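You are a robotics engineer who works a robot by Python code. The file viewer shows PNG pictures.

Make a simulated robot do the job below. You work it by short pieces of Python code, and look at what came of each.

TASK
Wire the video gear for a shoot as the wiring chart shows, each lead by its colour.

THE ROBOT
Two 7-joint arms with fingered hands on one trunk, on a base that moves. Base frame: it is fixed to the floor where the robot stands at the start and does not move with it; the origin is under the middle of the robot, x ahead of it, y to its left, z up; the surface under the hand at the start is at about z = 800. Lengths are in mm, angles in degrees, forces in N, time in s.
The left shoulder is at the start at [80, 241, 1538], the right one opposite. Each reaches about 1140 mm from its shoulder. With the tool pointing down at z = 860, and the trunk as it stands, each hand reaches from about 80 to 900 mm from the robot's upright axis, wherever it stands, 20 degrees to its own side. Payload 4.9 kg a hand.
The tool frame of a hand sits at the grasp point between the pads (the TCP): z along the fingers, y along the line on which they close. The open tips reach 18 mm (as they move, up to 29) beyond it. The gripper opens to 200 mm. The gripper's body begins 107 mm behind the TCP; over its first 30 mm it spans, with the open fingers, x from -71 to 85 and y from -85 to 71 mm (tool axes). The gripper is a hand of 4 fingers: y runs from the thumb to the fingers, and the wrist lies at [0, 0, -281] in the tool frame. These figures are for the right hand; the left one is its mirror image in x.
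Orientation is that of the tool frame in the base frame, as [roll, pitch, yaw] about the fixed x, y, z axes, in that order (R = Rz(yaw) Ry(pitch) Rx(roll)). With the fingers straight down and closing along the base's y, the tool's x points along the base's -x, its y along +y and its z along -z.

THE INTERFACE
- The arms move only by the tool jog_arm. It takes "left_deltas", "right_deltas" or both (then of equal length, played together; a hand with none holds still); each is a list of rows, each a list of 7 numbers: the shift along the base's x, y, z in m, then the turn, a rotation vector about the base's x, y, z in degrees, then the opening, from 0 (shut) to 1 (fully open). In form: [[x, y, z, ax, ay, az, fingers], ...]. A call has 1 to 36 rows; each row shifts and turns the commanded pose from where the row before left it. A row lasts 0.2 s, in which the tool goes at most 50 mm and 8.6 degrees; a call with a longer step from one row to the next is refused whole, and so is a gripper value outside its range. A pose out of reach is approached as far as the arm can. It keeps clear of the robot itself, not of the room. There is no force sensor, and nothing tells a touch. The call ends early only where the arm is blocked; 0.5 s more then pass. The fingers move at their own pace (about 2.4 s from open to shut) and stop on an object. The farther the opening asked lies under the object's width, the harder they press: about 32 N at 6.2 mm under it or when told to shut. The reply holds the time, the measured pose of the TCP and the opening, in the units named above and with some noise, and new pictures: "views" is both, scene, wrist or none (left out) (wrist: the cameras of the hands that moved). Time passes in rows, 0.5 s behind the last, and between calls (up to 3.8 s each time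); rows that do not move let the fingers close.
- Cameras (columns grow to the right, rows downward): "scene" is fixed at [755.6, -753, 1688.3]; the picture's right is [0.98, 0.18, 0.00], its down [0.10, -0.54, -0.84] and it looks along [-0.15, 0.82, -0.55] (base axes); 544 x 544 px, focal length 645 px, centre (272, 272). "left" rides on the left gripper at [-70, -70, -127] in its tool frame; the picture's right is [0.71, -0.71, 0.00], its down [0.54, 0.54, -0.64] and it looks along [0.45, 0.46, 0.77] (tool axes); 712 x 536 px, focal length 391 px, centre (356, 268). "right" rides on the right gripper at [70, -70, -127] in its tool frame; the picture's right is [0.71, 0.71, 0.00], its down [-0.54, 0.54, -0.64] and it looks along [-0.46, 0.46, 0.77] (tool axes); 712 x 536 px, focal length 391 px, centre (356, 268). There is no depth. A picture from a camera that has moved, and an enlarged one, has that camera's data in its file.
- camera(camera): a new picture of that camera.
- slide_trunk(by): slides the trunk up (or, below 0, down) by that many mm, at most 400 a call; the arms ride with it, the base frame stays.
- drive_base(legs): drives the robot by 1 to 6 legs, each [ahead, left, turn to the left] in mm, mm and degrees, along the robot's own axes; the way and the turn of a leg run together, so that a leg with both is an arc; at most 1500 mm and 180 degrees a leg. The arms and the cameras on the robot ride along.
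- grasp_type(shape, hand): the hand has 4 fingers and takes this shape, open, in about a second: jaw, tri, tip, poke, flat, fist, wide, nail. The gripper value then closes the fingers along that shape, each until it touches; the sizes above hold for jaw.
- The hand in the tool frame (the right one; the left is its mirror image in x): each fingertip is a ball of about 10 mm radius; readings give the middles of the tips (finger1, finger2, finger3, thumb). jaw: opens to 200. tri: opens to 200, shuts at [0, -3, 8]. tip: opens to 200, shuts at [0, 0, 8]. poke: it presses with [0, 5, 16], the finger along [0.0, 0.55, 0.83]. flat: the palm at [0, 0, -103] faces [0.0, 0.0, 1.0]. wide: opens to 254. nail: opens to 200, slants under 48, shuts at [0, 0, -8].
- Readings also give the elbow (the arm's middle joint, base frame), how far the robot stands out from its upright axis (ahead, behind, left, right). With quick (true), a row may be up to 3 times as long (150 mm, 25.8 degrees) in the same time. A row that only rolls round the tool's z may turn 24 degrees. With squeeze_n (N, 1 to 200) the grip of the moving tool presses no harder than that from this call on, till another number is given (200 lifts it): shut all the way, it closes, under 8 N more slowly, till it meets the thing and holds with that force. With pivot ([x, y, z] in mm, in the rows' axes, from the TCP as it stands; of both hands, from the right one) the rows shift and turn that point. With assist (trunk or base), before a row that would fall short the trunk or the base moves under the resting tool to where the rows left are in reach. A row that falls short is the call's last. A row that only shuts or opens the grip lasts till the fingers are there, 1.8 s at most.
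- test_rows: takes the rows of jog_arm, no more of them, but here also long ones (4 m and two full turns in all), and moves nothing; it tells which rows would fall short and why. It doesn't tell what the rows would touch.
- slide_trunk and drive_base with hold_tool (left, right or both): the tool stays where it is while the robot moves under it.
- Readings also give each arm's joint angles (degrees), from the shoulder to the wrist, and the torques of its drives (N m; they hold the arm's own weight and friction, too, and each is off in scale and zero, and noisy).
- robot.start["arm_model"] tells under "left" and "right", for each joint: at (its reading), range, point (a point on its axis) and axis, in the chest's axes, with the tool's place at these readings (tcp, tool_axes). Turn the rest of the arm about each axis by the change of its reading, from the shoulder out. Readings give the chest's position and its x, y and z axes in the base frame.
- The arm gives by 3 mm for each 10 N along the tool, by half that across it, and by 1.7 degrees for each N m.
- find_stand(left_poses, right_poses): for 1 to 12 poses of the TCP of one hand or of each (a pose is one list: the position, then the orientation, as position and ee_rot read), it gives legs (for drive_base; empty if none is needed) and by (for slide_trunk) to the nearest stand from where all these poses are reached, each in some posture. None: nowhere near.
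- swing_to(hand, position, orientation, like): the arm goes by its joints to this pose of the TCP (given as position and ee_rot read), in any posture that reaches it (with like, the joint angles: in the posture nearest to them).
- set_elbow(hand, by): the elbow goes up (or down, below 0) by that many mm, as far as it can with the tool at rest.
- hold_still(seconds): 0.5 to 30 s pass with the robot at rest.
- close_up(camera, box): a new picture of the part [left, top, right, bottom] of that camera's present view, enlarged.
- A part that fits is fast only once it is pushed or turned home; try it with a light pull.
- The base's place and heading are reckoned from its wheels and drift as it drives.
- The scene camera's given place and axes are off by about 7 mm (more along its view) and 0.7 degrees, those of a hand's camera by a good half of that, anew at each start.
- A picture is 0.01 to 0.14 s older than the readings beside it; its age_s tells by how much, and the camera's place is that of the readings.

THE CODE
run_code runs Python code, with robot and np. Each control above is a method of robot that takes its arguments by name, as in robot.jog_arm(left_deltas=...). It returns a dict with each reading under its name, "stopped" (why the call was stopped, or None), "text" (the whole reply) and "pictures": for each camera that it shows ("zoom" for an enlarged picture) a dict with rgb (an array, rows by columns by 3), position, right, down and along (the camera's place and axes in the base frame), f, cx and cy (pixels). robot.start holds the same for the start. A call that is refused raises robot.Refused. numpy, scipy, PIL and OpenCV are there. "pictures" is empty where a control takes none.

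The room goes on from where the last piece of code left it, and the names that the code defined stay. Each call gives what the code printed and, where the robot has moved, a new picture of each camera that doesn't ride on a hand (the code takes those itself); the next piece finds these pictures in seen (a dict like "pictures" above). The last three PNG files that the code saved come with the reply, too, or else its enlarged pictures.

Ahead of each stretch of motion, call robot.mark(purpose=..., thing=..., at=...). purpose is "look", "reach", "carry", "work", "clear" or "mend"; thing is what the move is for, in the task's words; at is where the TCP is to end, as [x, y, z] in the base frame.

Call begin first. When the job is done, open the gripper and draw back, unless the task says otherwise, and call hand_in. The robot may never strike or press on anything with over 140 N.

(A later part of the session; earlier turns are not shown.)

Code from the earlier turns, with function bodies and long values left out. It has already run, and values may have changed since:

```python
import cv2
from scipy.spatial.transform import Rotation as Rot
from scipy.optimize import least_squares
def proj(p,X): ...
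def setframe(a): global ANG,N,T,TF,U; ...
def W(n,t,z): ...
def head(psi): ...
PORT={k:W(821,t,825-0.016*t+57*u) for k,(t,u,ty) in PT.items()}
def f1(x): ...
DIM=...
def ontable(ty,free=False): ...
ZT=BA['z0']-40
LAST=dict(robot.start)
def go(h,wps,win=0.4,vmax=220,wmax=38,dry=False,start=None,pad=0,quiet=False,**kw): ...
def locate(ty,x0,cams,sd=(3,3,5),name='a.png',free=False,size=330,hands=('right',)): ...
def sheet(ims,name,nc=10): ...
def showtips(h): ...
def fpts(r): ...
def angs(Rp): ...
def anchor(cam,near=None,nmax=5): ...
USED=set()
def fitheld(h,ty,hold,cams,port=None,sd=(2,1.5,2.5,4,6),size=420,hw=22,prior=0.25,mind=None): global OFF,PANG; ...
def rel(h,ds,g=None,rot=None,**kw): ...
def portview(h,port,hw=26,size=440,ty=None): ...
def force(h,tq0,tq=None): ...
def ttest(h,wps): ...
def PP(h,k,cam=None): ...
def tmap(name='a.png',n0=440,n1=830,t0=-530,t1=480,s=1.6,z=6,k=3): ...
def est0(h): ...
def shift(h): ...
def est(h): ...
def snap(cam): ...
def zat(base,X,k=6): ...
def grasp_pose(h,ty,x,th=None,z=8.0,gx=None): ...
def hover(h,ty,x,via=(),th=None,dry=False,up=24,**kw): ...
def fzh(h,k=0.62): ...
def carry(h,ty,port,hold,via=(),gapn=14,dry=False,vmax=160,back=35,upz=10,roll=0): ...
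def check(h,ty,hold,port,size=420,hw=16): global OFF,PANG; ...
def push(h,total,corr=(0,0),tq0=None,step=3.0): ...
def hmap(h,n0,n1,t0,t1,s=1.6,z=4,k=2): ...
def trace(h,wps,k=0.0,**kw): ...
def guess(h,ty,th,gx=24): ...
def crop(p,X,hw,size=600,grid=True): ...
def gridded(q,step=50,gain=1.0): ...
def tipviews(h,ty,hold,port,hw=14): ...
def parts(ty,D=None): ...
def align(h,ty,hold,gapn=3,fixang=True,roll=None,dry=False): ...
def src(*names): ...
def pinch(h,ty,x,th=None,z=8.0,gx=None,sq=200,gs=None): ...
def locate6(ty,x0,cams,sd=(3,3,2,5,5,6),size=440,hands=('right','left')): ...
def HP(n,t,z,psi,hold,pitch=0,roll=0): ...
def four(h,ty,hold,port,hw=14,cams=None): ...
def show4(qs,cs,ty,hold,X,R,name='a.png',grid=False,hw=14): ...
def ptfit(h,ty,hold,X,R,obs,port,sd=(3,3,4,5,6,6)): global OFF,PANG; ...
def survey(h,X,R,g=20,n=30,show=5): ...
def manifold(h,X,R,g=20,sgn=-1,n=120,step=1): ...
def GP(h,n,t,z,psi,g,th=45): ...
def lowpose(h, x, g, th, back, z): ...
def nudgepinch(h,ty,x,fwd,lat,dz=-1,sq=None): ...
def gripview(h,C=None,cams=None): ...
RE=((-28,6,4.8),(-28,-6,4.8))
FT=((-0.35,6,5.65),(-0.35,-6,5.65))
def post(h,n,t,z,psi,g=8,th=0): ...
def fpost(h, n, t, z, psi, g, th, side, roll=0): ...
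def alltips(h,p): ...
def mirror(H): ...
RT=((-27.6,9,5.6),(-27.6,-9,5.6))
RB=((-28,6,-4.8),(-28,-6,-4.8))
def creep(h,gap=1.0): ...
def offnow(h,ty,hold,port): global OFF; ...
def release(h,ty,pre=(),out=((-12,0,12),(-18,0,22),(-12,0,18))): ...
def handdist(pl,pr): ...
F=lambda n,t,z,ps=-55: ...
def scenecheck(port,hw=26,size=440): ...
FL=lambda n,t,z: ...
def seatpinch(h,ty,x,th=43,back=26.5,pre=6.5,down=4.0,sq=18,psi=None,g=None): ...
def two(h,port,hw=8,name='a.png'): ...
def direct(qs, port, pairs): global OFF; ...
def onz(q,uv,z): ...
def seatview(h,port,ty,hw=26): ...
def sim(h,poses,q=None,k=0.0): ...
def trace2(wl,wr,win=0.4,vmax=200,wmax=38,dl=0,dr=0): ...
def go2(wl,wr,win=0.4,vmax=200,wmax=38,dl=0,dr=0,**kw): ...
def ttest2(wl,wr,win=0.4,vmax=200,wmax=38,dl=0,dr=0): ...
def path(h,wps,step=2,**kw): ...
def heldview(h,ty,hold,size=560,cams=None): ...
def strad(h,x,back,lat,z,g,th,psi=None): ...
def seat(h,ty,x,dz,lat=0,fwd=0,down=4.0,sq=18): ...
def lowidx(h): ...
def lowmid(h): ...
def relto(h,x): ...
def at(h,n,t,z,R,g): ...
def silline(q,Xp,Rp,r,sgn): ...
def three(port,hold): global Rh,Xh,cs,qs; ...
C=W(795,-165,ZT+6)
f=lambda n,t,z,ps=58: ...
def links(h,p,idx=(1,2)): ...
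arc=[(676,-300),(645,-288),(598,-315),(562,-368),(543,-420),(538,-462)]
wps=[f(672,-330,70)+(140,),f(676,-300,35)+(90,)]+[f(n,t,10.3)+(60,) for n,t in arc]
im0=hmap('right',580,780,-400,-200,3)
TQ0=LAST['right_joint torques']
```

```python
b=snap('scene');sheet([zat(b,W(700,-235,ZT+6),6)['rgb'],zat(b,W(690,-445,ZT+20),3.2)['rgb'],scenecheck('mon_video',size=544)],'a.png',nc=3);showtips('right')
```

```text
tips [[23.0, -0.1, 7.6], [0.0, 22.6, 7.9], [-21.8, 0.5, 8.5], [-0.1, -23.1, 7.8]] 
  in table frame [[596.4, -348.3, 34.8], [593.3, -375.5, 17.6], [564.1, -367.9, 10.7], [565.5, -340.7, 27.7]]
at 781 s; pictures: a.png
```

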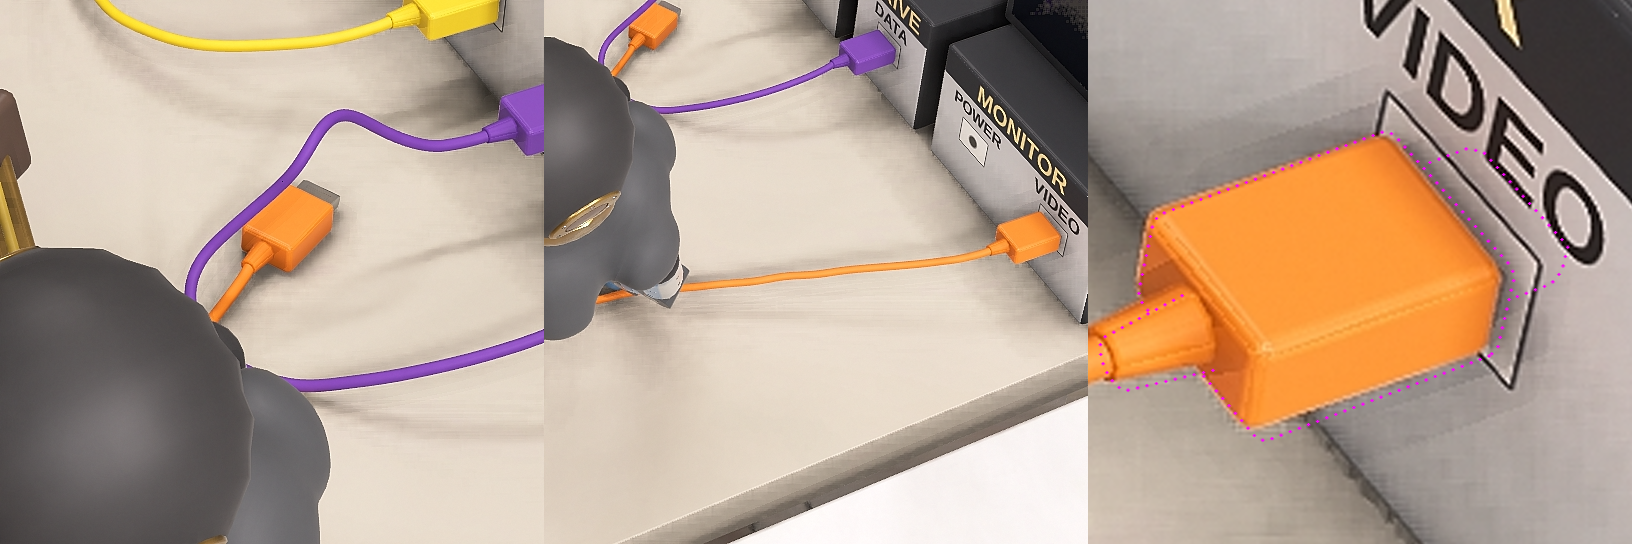

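```python
wps=[f(n,t,10.3)+(60,) for n,t in ((568,-385),(557,-420),(552,-455),(551,-478))]
path('right',wps,step=5)
go('right',wps,win=0.3,quiet=True);print(force('right',TQ0))
b=snap('scene');sheet([zat(b,W(670,-285,ZT+6),5)['rgb'],zat(b,W(690,-445,ZT+20),3.2)['rgb'],scenecheck('mon_video',size=544)],'a.png',nc=3);showtips('right')
```

```text
[ 53.  27. -87. 102.  55. -80.  61.] 0 elb [  82. -516. 1012.] wr [ 493. -496. 1061.] (105, 'finger', 'cabinet')
[ 55.  30. -85.  99.  58. -81.  57.] 0 elb [  78. -532. 1021.] wr [ 491. -538. 1061.] (65, 'finger', 'cabinet')
[ 56.  32. -83.  96.  62. -82.  52.] 0 elb [  71. -552. 1032.] wr [ 483. -594. 1061.] (25, 'finger', 'cabinet')
['every row is in reach'] 12
[-0.4, -0.2, -2.0]
  tips [[23.0, -0.1, 7.6], [0.0, 22.6, 7.9], [-21.8, 0.5, 8.5], [-0.1, -23.1, 7.8]] 
  in table frame [[584.4, -459.4, 34.3], [581.3, -486.5, 17.1], [552.0, -478.8, 10.3], [553.5, -451.7, 27.4]]
at 784 s; pictures: scene, a.png
```

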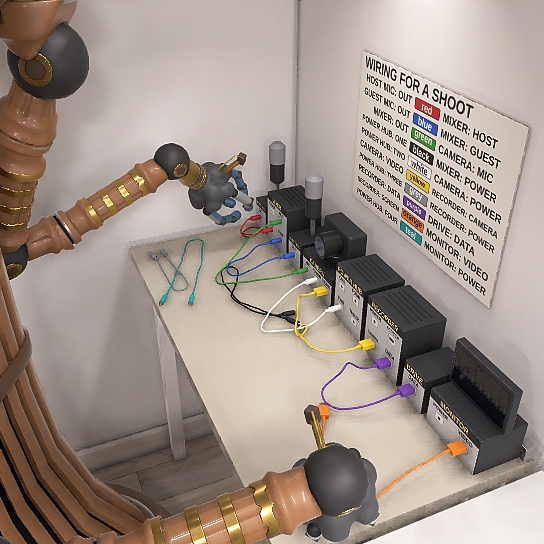

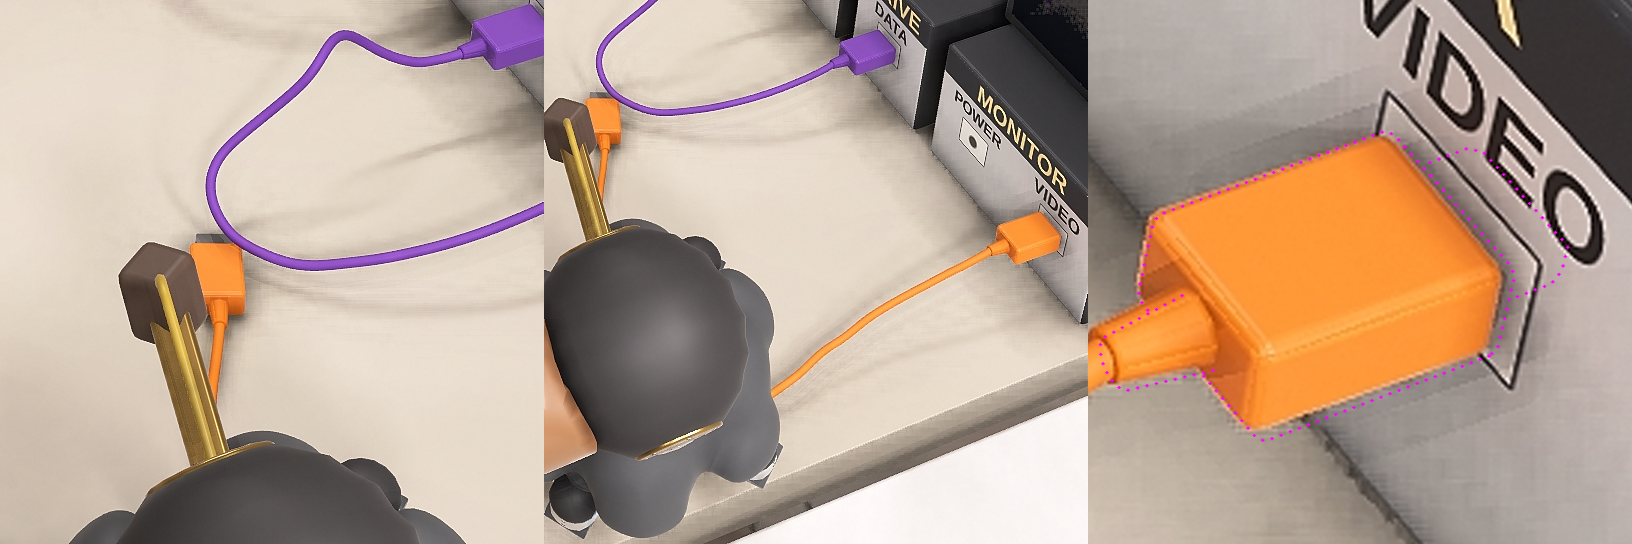

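```python
xO,_=locate('h',(650,-272,62),['scene'],hands=('right',),size=450,sd=(8,8,8))
hov=lowpose('right',xO,42,43,33,55)
wps=[f(555,-474,45)+(70,),GP('right',600,-370,75,xO[2],42,41)+(150,),hov+(110,)]
print(ttest('right',wps))
robot.mark(purpose='reach',thing='free plug of the orange lead',at=[float(v) for v in lowpose('right',xO,42,43,26,10)[0]])
go('right',wps)
sheet([hmap('right',560,740,-400,-200,4.5)],'b.png')
```

```text
plug [654.0, -267.1, 65.4] 0.63
['every row is in reach']
right t 787.1 stop None gap 40.4 q [ 35.  30. -75.  96.  64. -77.  80.] elb [ 159. -518. 1028.] tq [0.62, 20.49, 6.69, 16.91, 1.89, 0.66, -0.01]
  err [-0.4, -0.8, -0.4] [-0.5 -0.1  0.4]
at 787 s; pictures: scene, a.png, b.png
```

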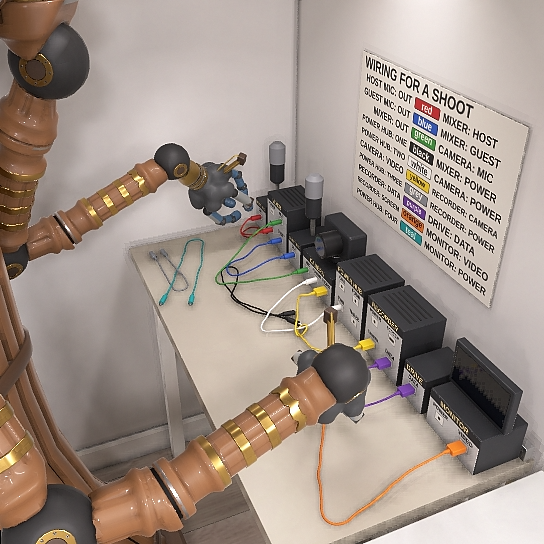

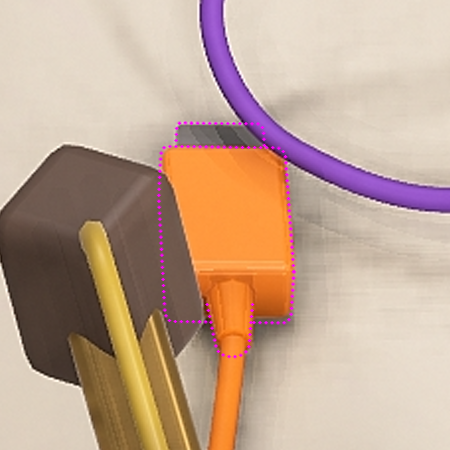

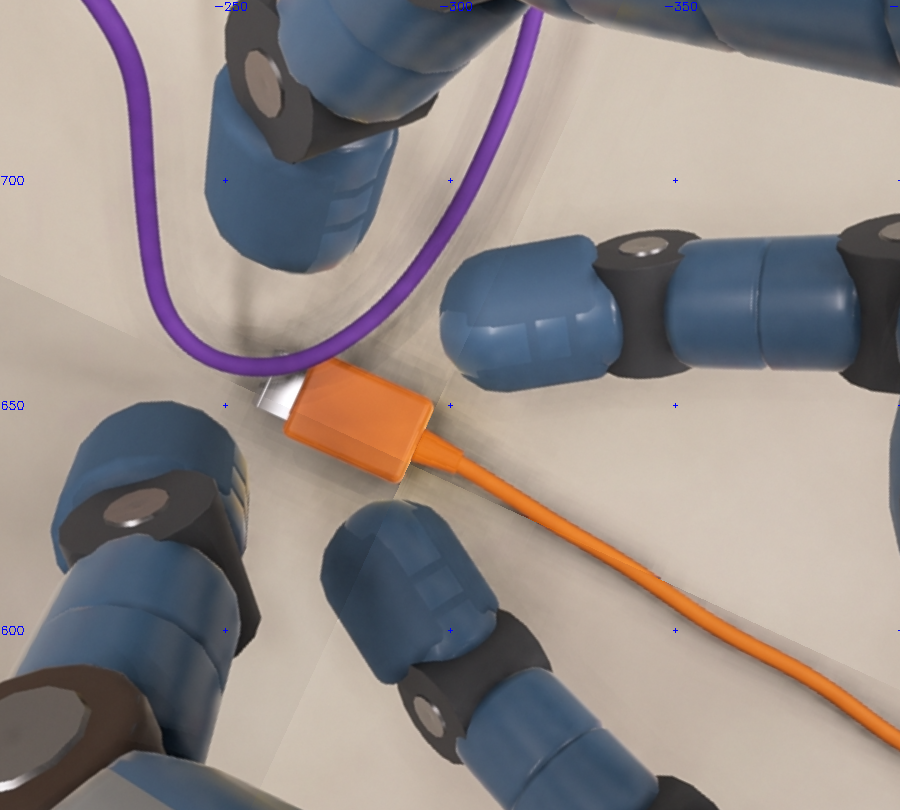

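```python
xO,ims=locate('h',(652,-268,65),['right'],hands=('right',),size=400,name=None,sd=(2,2,3))
print(DIM['h'],relto('right',xO))
ims+=seatpinch('right','h',xO,th=43,back=25.5,sq=16)
sheet(ims,'a.png',nc=3)
```

```text
plug [652.6, -267.3, 66.0] 0.78
{'L': 28, 'W': 20, 'H': 12, 'pl': 9, 'pw': 14, 'ph': 4.5} [[-33.9, -23.6, 54.9], [-33.4, 20.4, 55.0]]
  down [[-25.2, -23.2, 11.5], [-24.2, 21.1, 10.6]] [0.05, 17.81, 4.17, 14.15, 0.92, 0.28, 0.07]
right t 789.8 stop None gap 32.3 tq [1.09, 19.8, 5.79, 17.71, 1.92, 0.51, 0.05] 
  tips [[9.5, -0.2, -0.8], [5.8, 17.1, 3.5], [-16.7, -6.8, 3.7], [0.9, -13.1, 0.5]]
  shut [[-18.6, -17.8, 13.9], [-17.7, 15.0, 14.5]]
at 791 s; pictures: scene, a.png
```

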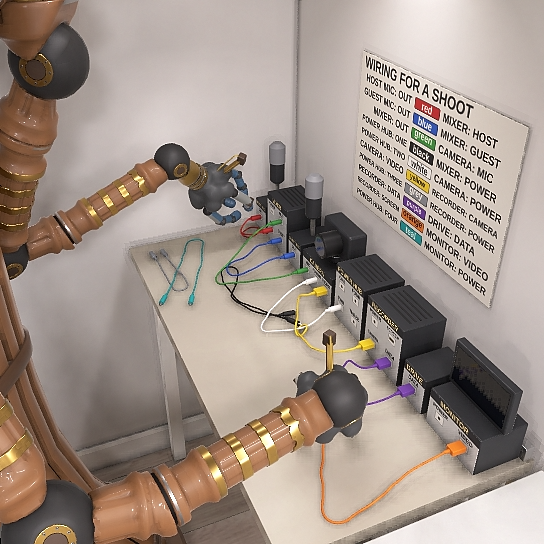

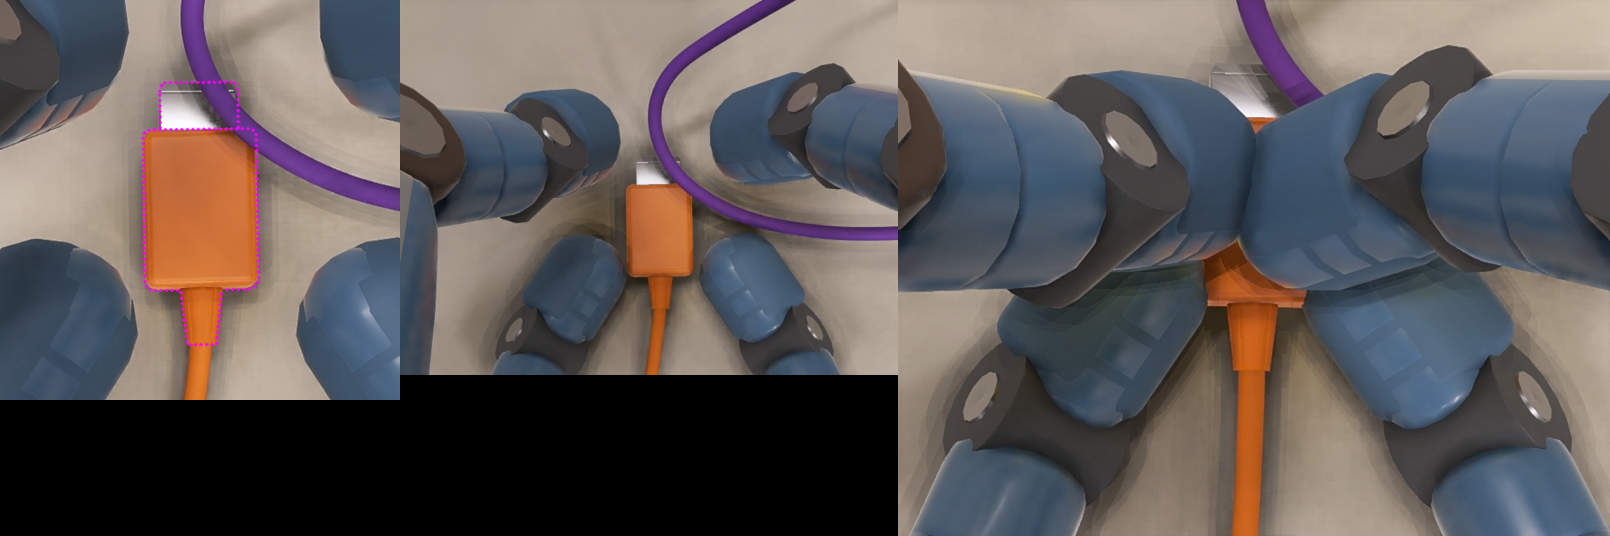

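```python
X,R=est('right');Xp,Rp=ontable('h',False)(list(xO));Xp=Xp-1.2*np.cross(U,head(xO[2]))+3*head(xO[2])+U*2;Ho=(R.T@(Xp-X),R.T@Rp)
tg=(814.6-9-15,PORT['rec_screen']@T)
robot.mark(purpose='carry',thing='orange lead plug to the recorder screen socket',at=[float(v) for v in HP(tg[0],tg[1],95,0,Ho)[0]])
go('right',[HP(642,-283,11,65,Ho)+(18,40),HP(640,-288,42,58,Ho)+(18,55)],win=0.3,quiet=True);showtips('right')
heldview('right','h',Ho)
```

```text
tips [[9.5, -0.2, -0.8], [5.8, 17.1, 3.5], [-16.7, -6.8, 3.7], [0.9, -13.1, 0.5]] 
  in table frame [[636.9, -302.4, 62.4], [640.7, -314.2, 49.1], [613.5, -295.9, 49.8], [625.7, -291.6, 63.6]]
at 798 s; pictures: scene, a.png
```

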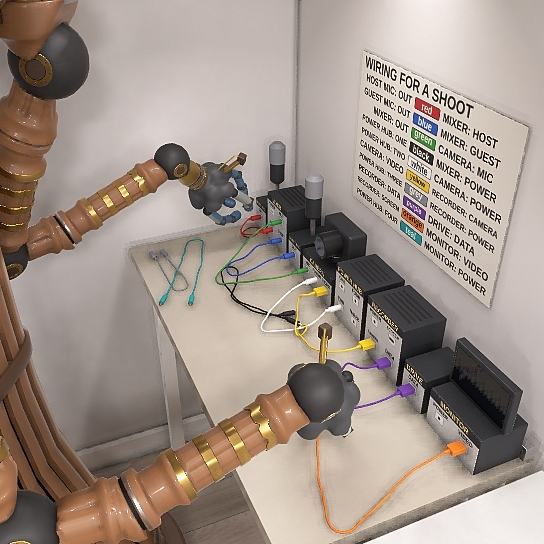

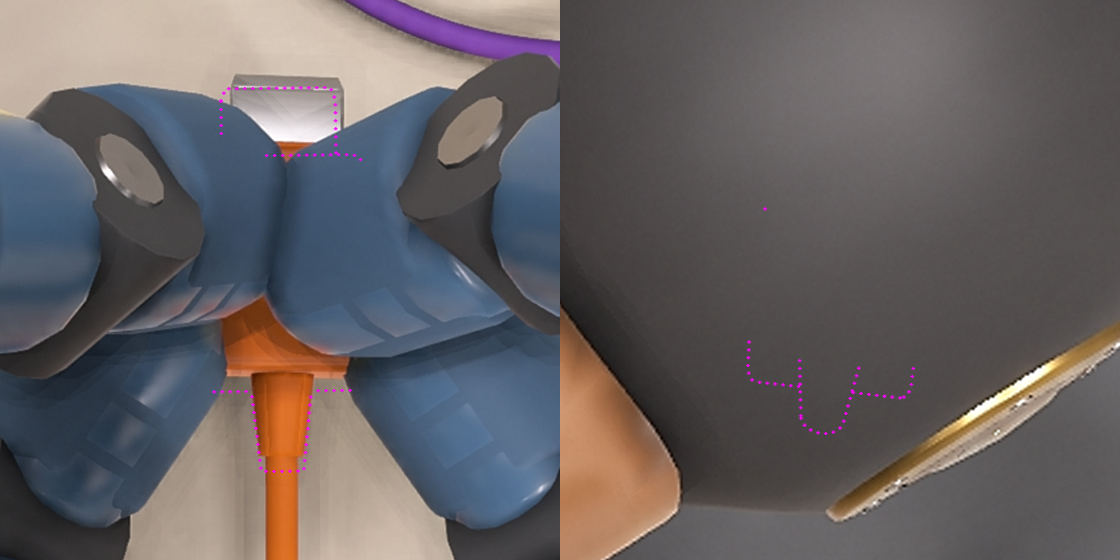

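```python
Ho=(Ho[0]+Ho[1]@np.array([1.8,-0.6,0]),Ho[1]@Rot.from_euler('Z',-1,degrees=True).as_matrix())
car=[HP(690,-265,90,28,Ho)+(18,120),HP(760,tg[1]-2,98,0,Ho)+(18,120),HP(tg[0],tg[1],95,0,Ho)+(18,60)]
path('right',car,step=4)
go('right',car)
qs,cs,Xh,Rh=four('right','h',Ho,'rec_screen',hw=16);show4(qs,cs,'h',Ho,Xh,Rh,grid=True)
sheet([crop(zat(snap(c),PORT['rec_screen'],6),PORT['rec_screen'],16)['rgb'] for c in ('right','scene')],'b.png',nc=2)
```

```text
[ 42.  25. -77.  99.  58. -76.  83.] 0 elb [ 117. -489. 1005.] wr [ 527. -465. 1062.] (139, 'palm', 'cabinet')
[ 40.  18. -76. 108.  37. -72. 110.] 0 elb [ 111. -439.  985.] wr [ 507. -390. 1099.] (123, 'finger', 'rec/hub')
[ 16.  21. -68. 105.   7. -71. 155.] 0 elb [ 174. -417.  996.] wr [ 540. -263. 1115.] (58, 'finger', 'rec/hub')
[  7.  27. -64.  98.   5. -70. 164.] 0 elb [ 219. -424. 1016.] wr [ 579. -242. 1114.] (20, 'finger', 'rec/hub')
['every row is in reach'] 12
right t 803.8 stop None gap 32.4 q [  4.  23. -58.  99.   4. -71. 159.] elb [ 209. -405. 1005.] tq [0.75, 22.86, 4.23, 18.79, -0.78, 1.12, 0.04]
  err [1.8, 0.4, -1.2] [-0.  -0.1  0.3]
at 811 s; pictures: scene, a.png, b.png
```

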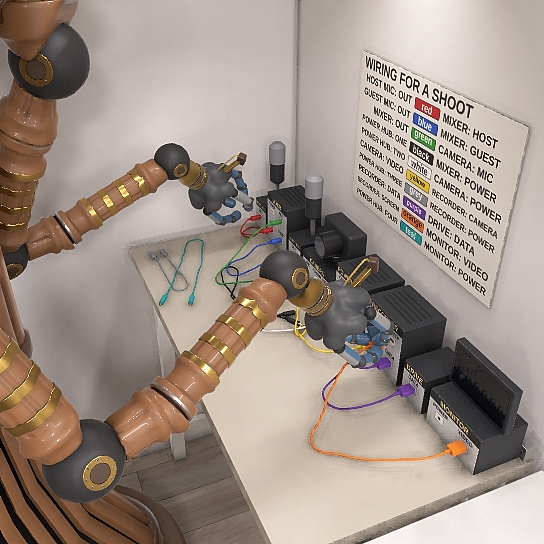

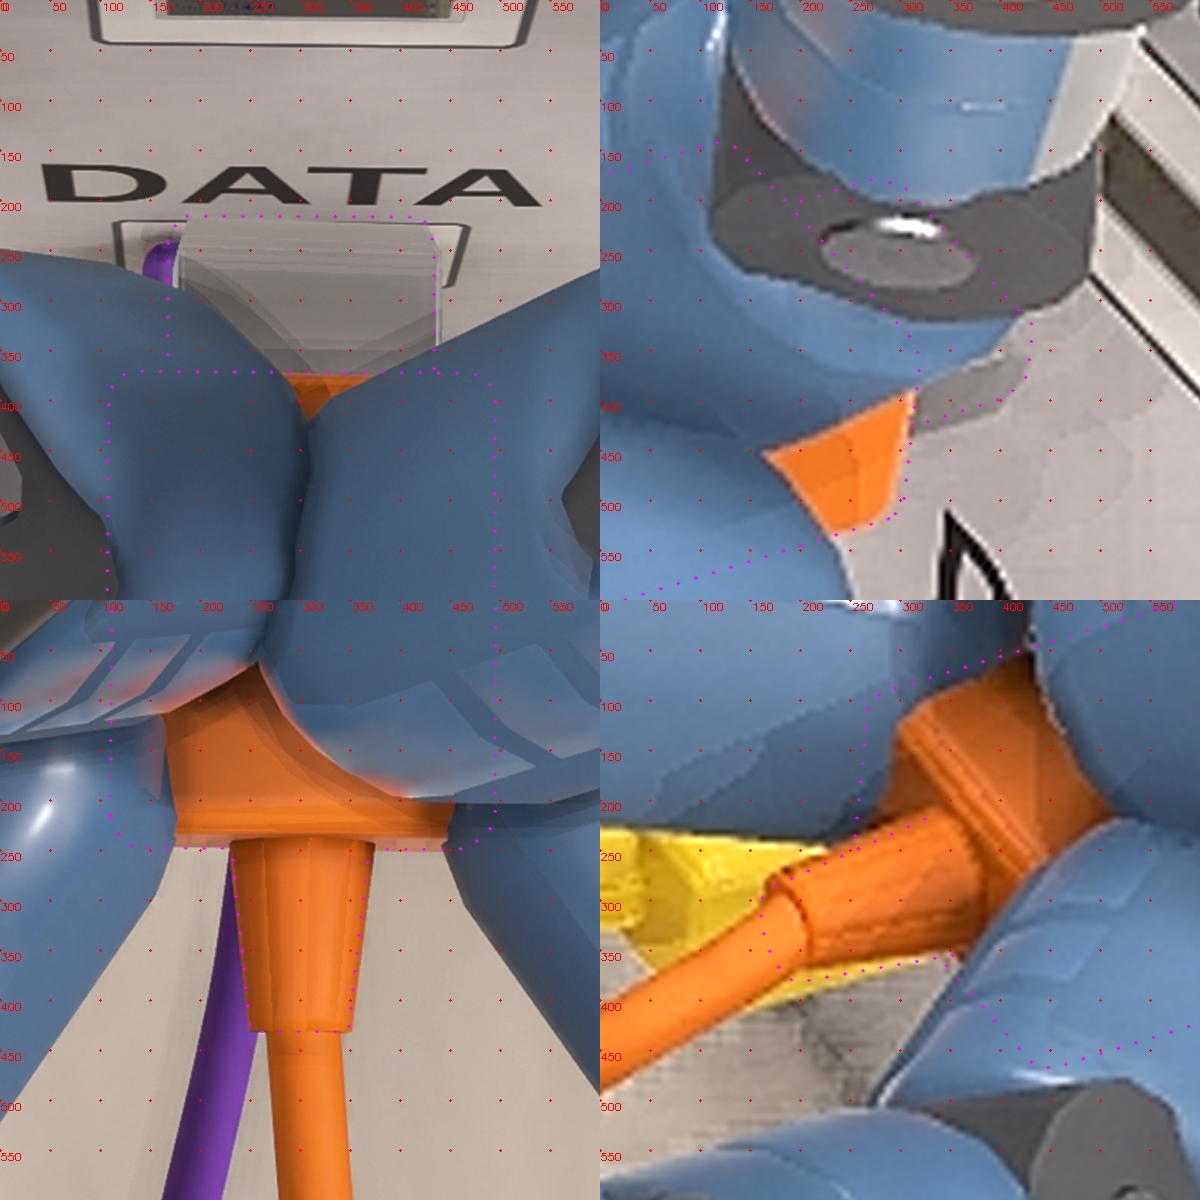

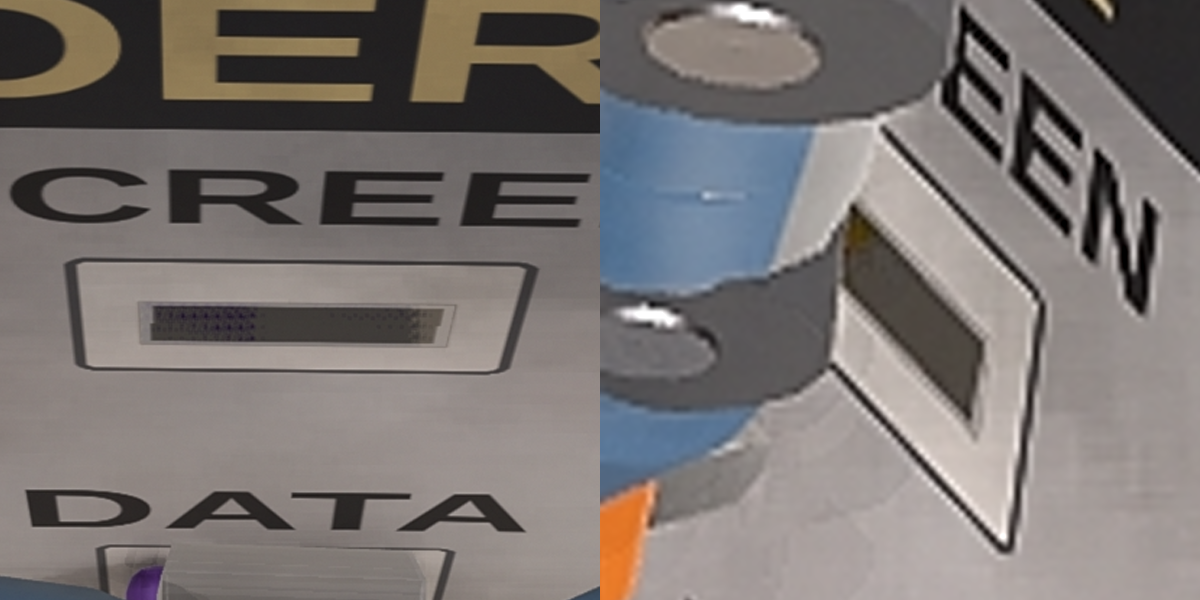

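```python
print(FT,RE,RT,RB)
obs=[(qs[0],(9,6.45,1.7),(186,216),5),(qs[0],(9,-6.45,1.7),(430,226),5),(qs[0],(7.4,6.9,2.15),(178,253),4),(qs[0],(7.4,-6.9,2.15),(441,258),4),
(qs[2],(-37.6,0,0),(301,429),5),(qs[3],(-37.6,0,0),(187,318),6),
(qs[1],[(0,-6.9,-2.15),(7,-6.9,-2.15)],(318,436),4),(qs[1],[(0,-6.9,-2.15),(7,-6.9,-2.15)],(395,412),4),(qs[1],[(0,-9.6,-5.6),(-20,-9.6,-5.6)],(240,537),5),(qs[1],[(-0.3,-9.7,5),(-0.3,-9.7,-5)],(312,410),5),(qs[1],[(-0.3,-9.7,5),(-0.3,-9.7,-5)],(298,495),5),
(qs[3],[(-27.6,9,5.6),(-27.6,-9,5.6)],(305,122),6),(qs[3],[(-27.6,9,5.6),(-27.6,-9,5.6)],(436,258),6)]
Ho1=ptfit('right','h',Ho,Xh,Rh,obs,'rec_screen',sd=(3,3,3,4,4,4))
show4(qs,cs,'h',Ho1,Xh,Rh)
```

```text
((-0.35, 6, 5.65), (-0.35, -6, 5.65)) ((-28, 6, 4.8), (-28, -6, 4.8)) ((-27.6, 9, 5.6), (-27.6, -9, 5.6)) ((-28, 6, -4.8), (-28, -6, -4.8))
x [-0.3, -0.1, 0.7, -0.5, -2.6, 0.0] res [0.3, 1.7, 0.1, 0.3, 0.1, -0.5, -0.5, -0.8, -0.1, 0.2, 0.4, -0.7, 0.8, -0.2, 0.4, 0.4, 0.4, 0.0, -1.5] sd [0.1, 0.2, 0.2, 0.3, 0.6, 2.2] 
tip-port [-12.2, -0.3, -1.8] [-0.2, -2.5, -0.0]
at 811 s; pictures: a.png
```

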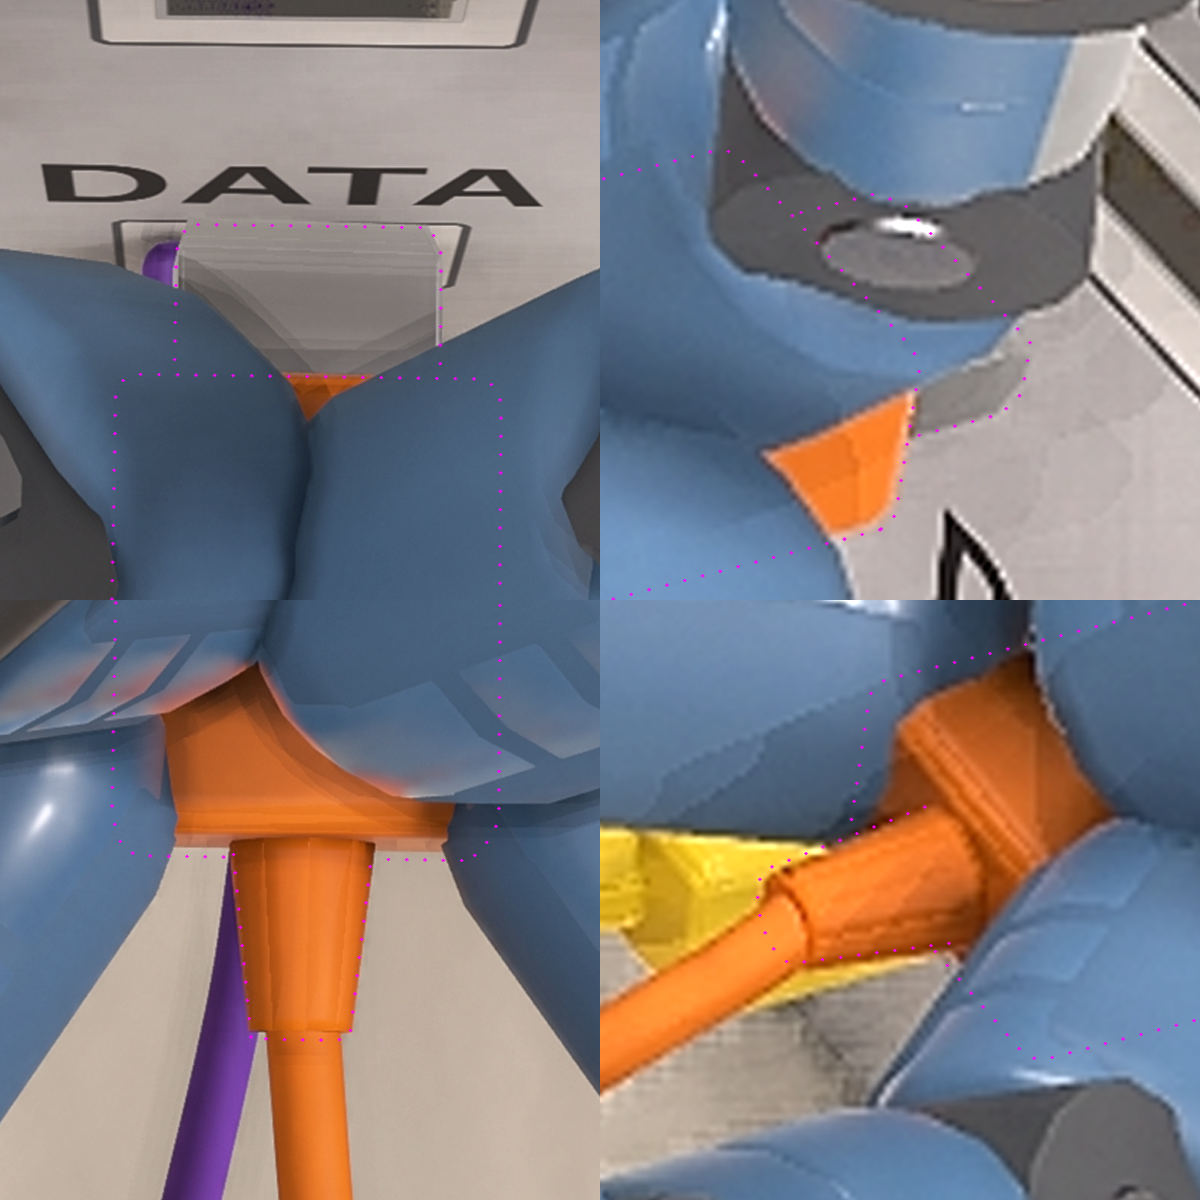

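```python
Xp=Xh+Rh@Ho1[0];Rp=Rh@Ho1[1];s_=anchor('right','rec_screen')[0]
def hc(C,hw):
    p=zat(snap('right'),C,6);p['position']=p['position']+s_;return crop(p,C,hw)
qq=[hc(Xp+Rp[:,0]*5,9),hc(Xp-Rp[:,0]*28+U*5,9),crop(zat(snap('scene'),Xp-Rp[:,0]*28+U*3,6),Xp-Rp[:,0]*28+U*3,9),crop(zat(snap('scene'),Xp-Rp[:,1]*9,6),Xp-Rp[:,1]*9,9)]
def enh(q):
    im=q['rgb'].astype(float);g=im.mean(2);m=np.percentile(g,[35,99]);q2=dict(q);q2['rgb']=np.clip((im-m[0]*0.7)/(m[1]-m[0]*0.7)*255,0,255).astype(np.uint8);return q2
ims=[]
for q,L in zip(qq,([[(9,6.45,1.7),(9,-6.45,1.7)],[(7.4,6.9,2.15),(7.4,-6.9,2.15)],FT],[RE,RB],[RT],[[(-0.3,-9.7,5),(-0.3,-9.7,-5)]])):
    im=gridded(enh(q),gain=1.0)
    for l in L:
        for uv in proj(q,Xp+np.array(l)@Rp.T): cv2.circle(im,(int(uv[0]),int(uv[1])),3,(0,0,255),-1)
    ims.append(im)
sheet(ims,'a.png',nc=2)
```

```text
at 817 s; pictures: a.png
```

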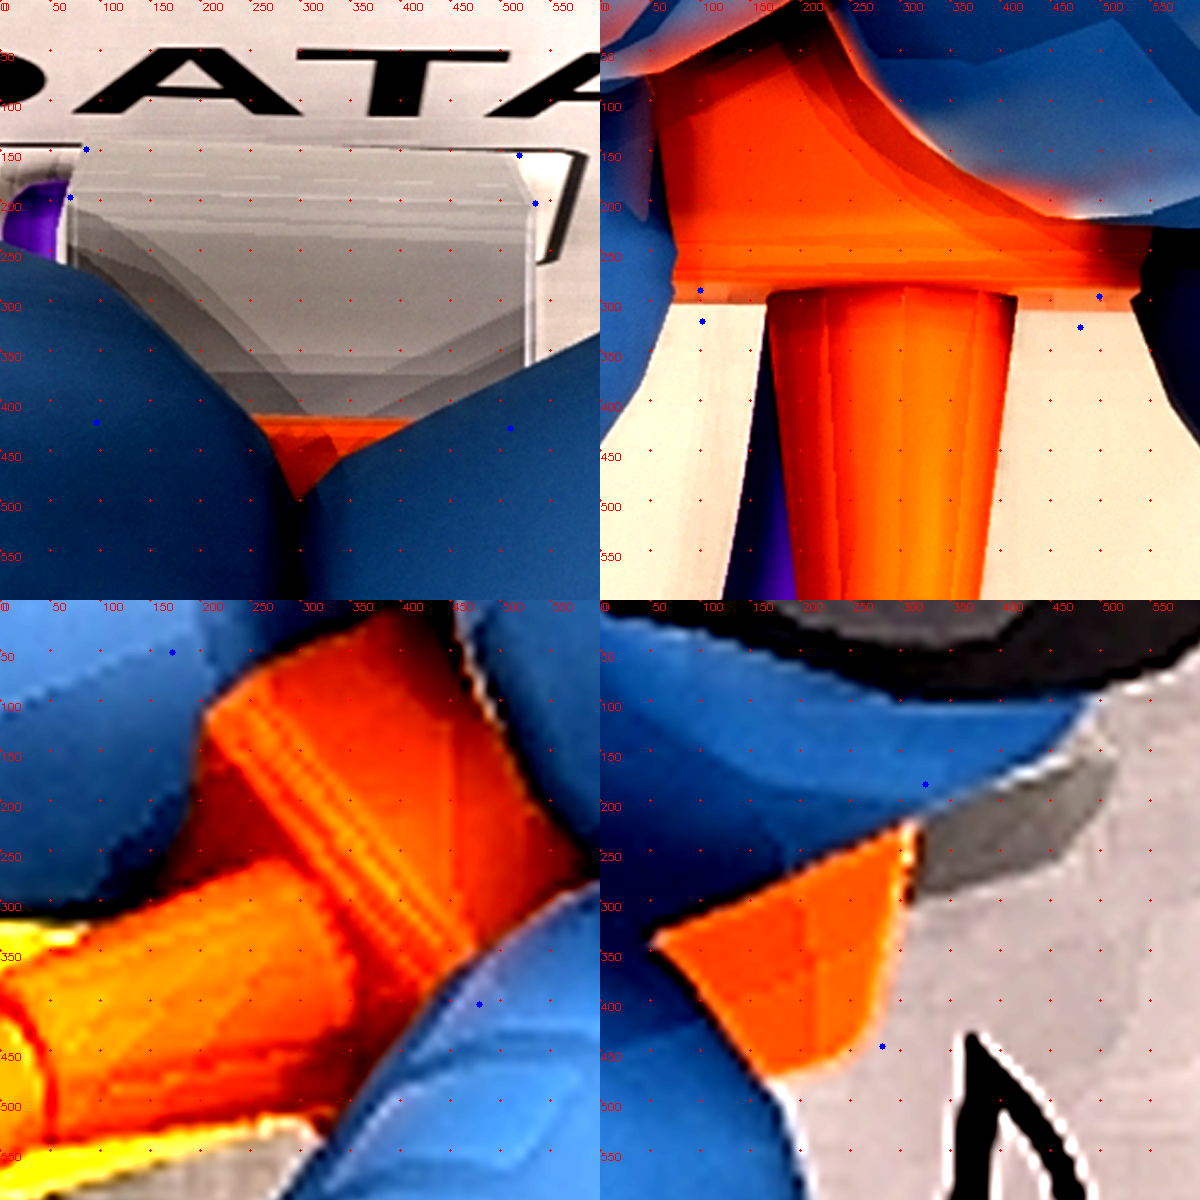

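```python
Ho=(Ho1[0]+Ho1[1]@np.array([0.25,0,0]),Ho1[1]@Rot.from_euler('ZYX',[0,-0.4,1.2],degrees=True).as_matrix())
offnow('right','h',Ho,'rec_screen');PANG=angs(est('right')[1]@Ho[1])
align('right','h',Ho,3)
offnow('right','h',Ho,'rec_screen')
q2=two('right','rec_screen',hw=12)
X,R=est('right');X=X+anchor('right','rec_screen')[0];Xp=X+R@Ho[0];Rp=R@Ho[1];print(f1(proj(q2[1],Xp+Rp@np.array([7.4,-6.9,-2.15]))),f1(proj(q2[1],Xp+Rp@np.array([0,-6.9,-2.15]))))
```

```text
off [-12.   -0.1  -1.9] [-0.2, -2.1, 1.2] 2 q [3.9, 23.1, -57.9, 98.9, 3.5, -70.7, 159.4]
  off [-2.6 -1.  -0.2] [-0.2, -0.1, -0.2] 1 q [3.5, 23.2, -58.2, 98.1, 1.2, -68.5, 159.6]
[375.5, 467.7] [215.8, 514.8]
at 828 s; pictures: scene, a.png
```

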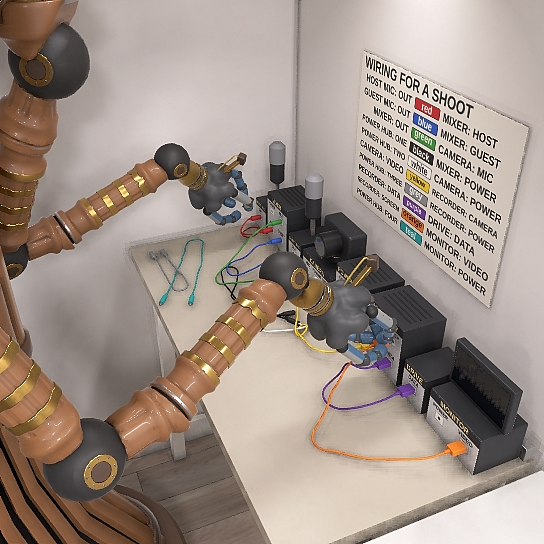

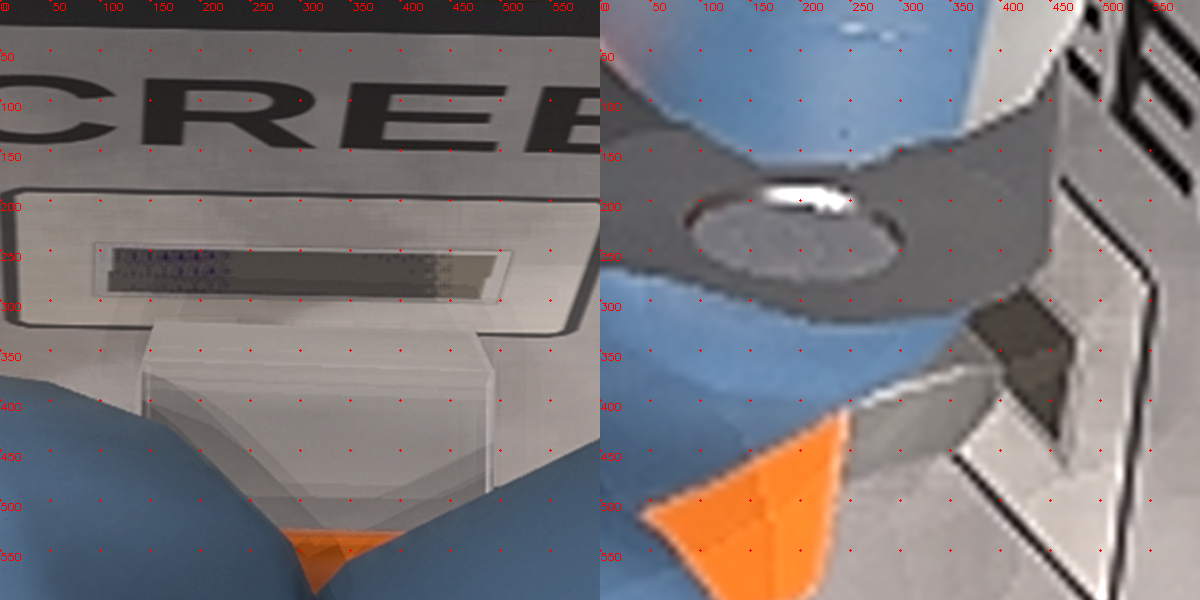

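```python
def directm(qs,port,pl,hole,obs,Rp):
    global OFF
    c=[np.array(hh,float)-proj(q,PORT[port]) if hh is not None else np.zeros(2) for q,hh in zip(qs,hole)]
    def res(d):
        o=[]
        for i,m,uv in obs:
            P=proj(qs[i],PORT[port]+TF@d+(np.array(m,float)-[pl,0,0])@Rp.T)+c[i]
            if P.ndim==1: o+=list(P-uv)
            else:
                e=(P[1]-P[0])/np.linalg.norm(P[1]-P[0]);v=np.array(uv)-P[0];o.append(e[0]*v[1]-e[1]*v[0])
        return np.array(o)
    s=least_squares(res,np.zeros(3));OFF=s.x;print('tip-hole',np.round(s.x,2),'res',f1(s.fun),'hole shift',[f1(v) for v in c]);return s.x
BE=[(0,-6.9,-2.15),(7,-6.9,-2.15)]
o=directm(q2,'rec_screen',9,[(301,273),None],[(0,(9,6.45,1.7),(154,322)),(0,(9,-6.45,1.7),(475,332)),(0,(7.4,6.9,2.15),(143,360)),(0,(7.4,-6.9,2.15),(494,370)),(1,BE,(255,478)),(1,BE,(355,448)),(1,(9,-6.45,1.7),(402,368))],Rp)
print([f1(proj(q2[1],PORT['rec_screen']+TF@np.array([0,-7.5,z]))) for z in (2.6,-2.6)])
```

```text
tip-hole [-3.  -0.5  0.5] res [-0.7, 3.0, 4.4, -0.5, -1.6, 0.8, -2.6, -2.2, -4.5, -5.0, -1.5, -9.3] hole shift [[0.3, 46.1], [0.0, 0.0]]
[[472.3, 339.5], [459.3, 441.1]]
at 828 s; pictures: none, as the robot has not moved
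```

```python
robot.mark(purpose='work',thing='push the orange plug into the recorder screen socket',at=[float(v) for v in est('right')[0]+N*13])
TQ0=LAST['right_joint torques'];X0=est('right')[0]
F=push('right',7,corr=(0.5,-0.7),step=2.4);d=(est('right')[0]-X0)@TF;print(f1(d))
if F[0]<5 and d[0]>5:
    push('right',10.5,step=2.7);print(f1((est('right')[0]-X0)@TF))
seatview('right','rec_screen','h')
```

```text
right t 832.0 stop None gap 32.4 tq [1.06, 25.72, 5.16, 18.42, -1.25, 1.49, -0.02] 
  tips [[7.6, 0.9, -1.3], [5.8, 17.1, 3.5], [-16.7, -6.8, 3.7], [0.9, -13.1, 0.5]]
  force [3.2, -0.5, -0.9]
[5.5, 0.2, 0.9]
right t 833.6 stop None gap 33.0 tq [1.59, 27.78, 5.88, 17.92, -1.7, 2.21, 0.01] 
  tips [[7.8, 0.0, -1.2], [6.1, 18.8, 2.7], [-16.9, -7.0, 2.5], [0.9, -13.1, 0.5]]
  force [8.3, -0.7, -1.9]
[12.7, 0.4, 0.1]
at 837 s; pictures: scene, a.png
```

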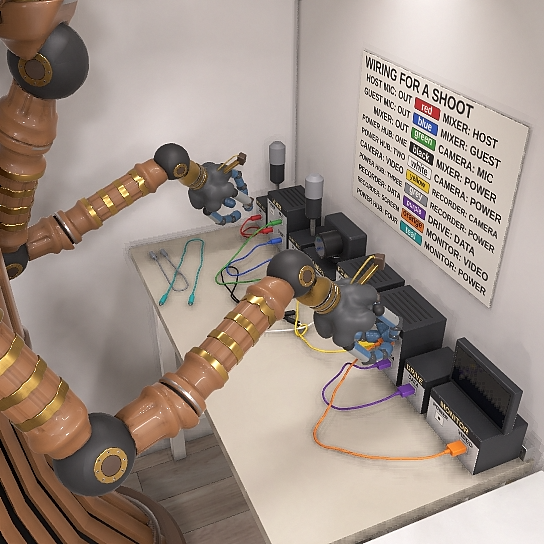

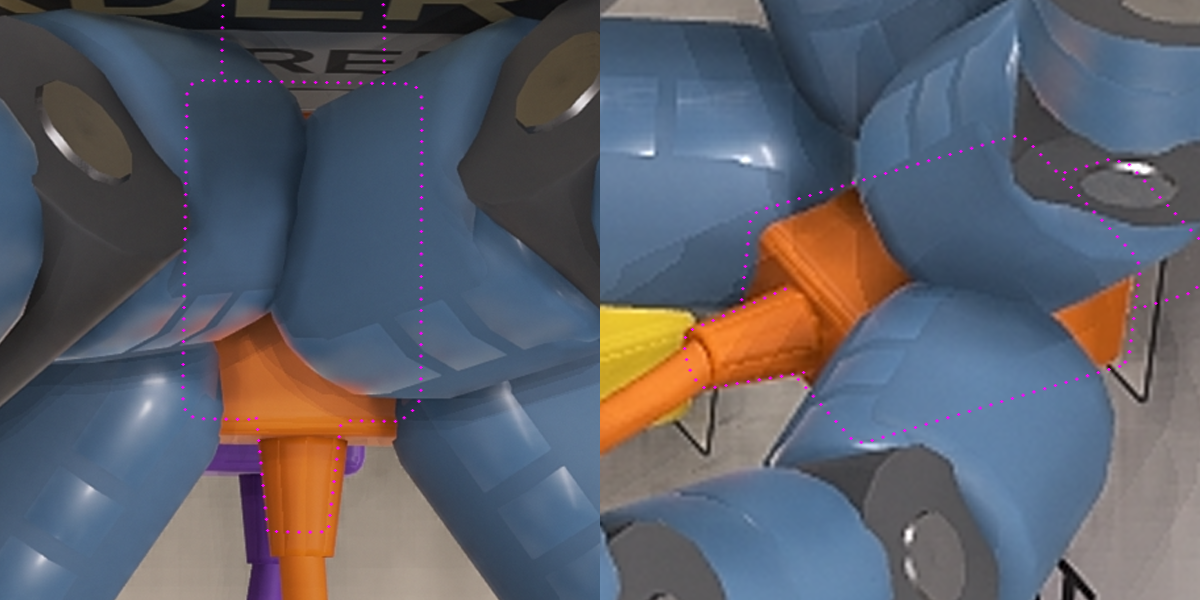

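```python
push('right',3,step=1.5);print(f1((est('right')[0]-X0)@TF));im0=scenecheck('rec_screen',size=450)
robot.mark(purpose='clear',thing='orange plug in the recorder screen socket',at=[float(v) for v in est('right')[0]+TF@np.array([-65,10,45])])
release('right','h',pre=[(-5,0,0.5)],out=((-12,0,12),(-18,4,18),(-16,10,12)))
USED.add('rec_screen') if isinstance(USED,set) else USED.append('rec_screen')
sheet([im0]+portview('right','rec_screen',size=450)+[scenecheck('mon_video',size=450),scenecheck('rec_cam',size=450),scenecheck('drive',size=450)],'a.png',nc=3)
```

```text
right t 839.7 stop None gap 33.1 tq [0.11, 31.0, 5.63, 19.09, -2.04, 2.97, 0.06] 
  tips [[7.3, 0.4, -1.5], [3.8, 19.2, 3.8], [-16.7, -5.7, 3.1], [0.9, -13.1, 0.5]]
  force [9.5, 0.2, 0.6]
[14.8, 1.2, 1.0]
right t 843.1 stop None gap 36.2 tq [0.18, 20.62, 3.33, 18.34, -0.58, 1.06, 0.01] 
  tips [[28.6, -0.1, 7.9], [0.4, 28.5, 7.4], [-28.4, 0.7, 8.2], [0.0, -28.8, 7.9]]
at 843 s; pictures: scene, a.png
```

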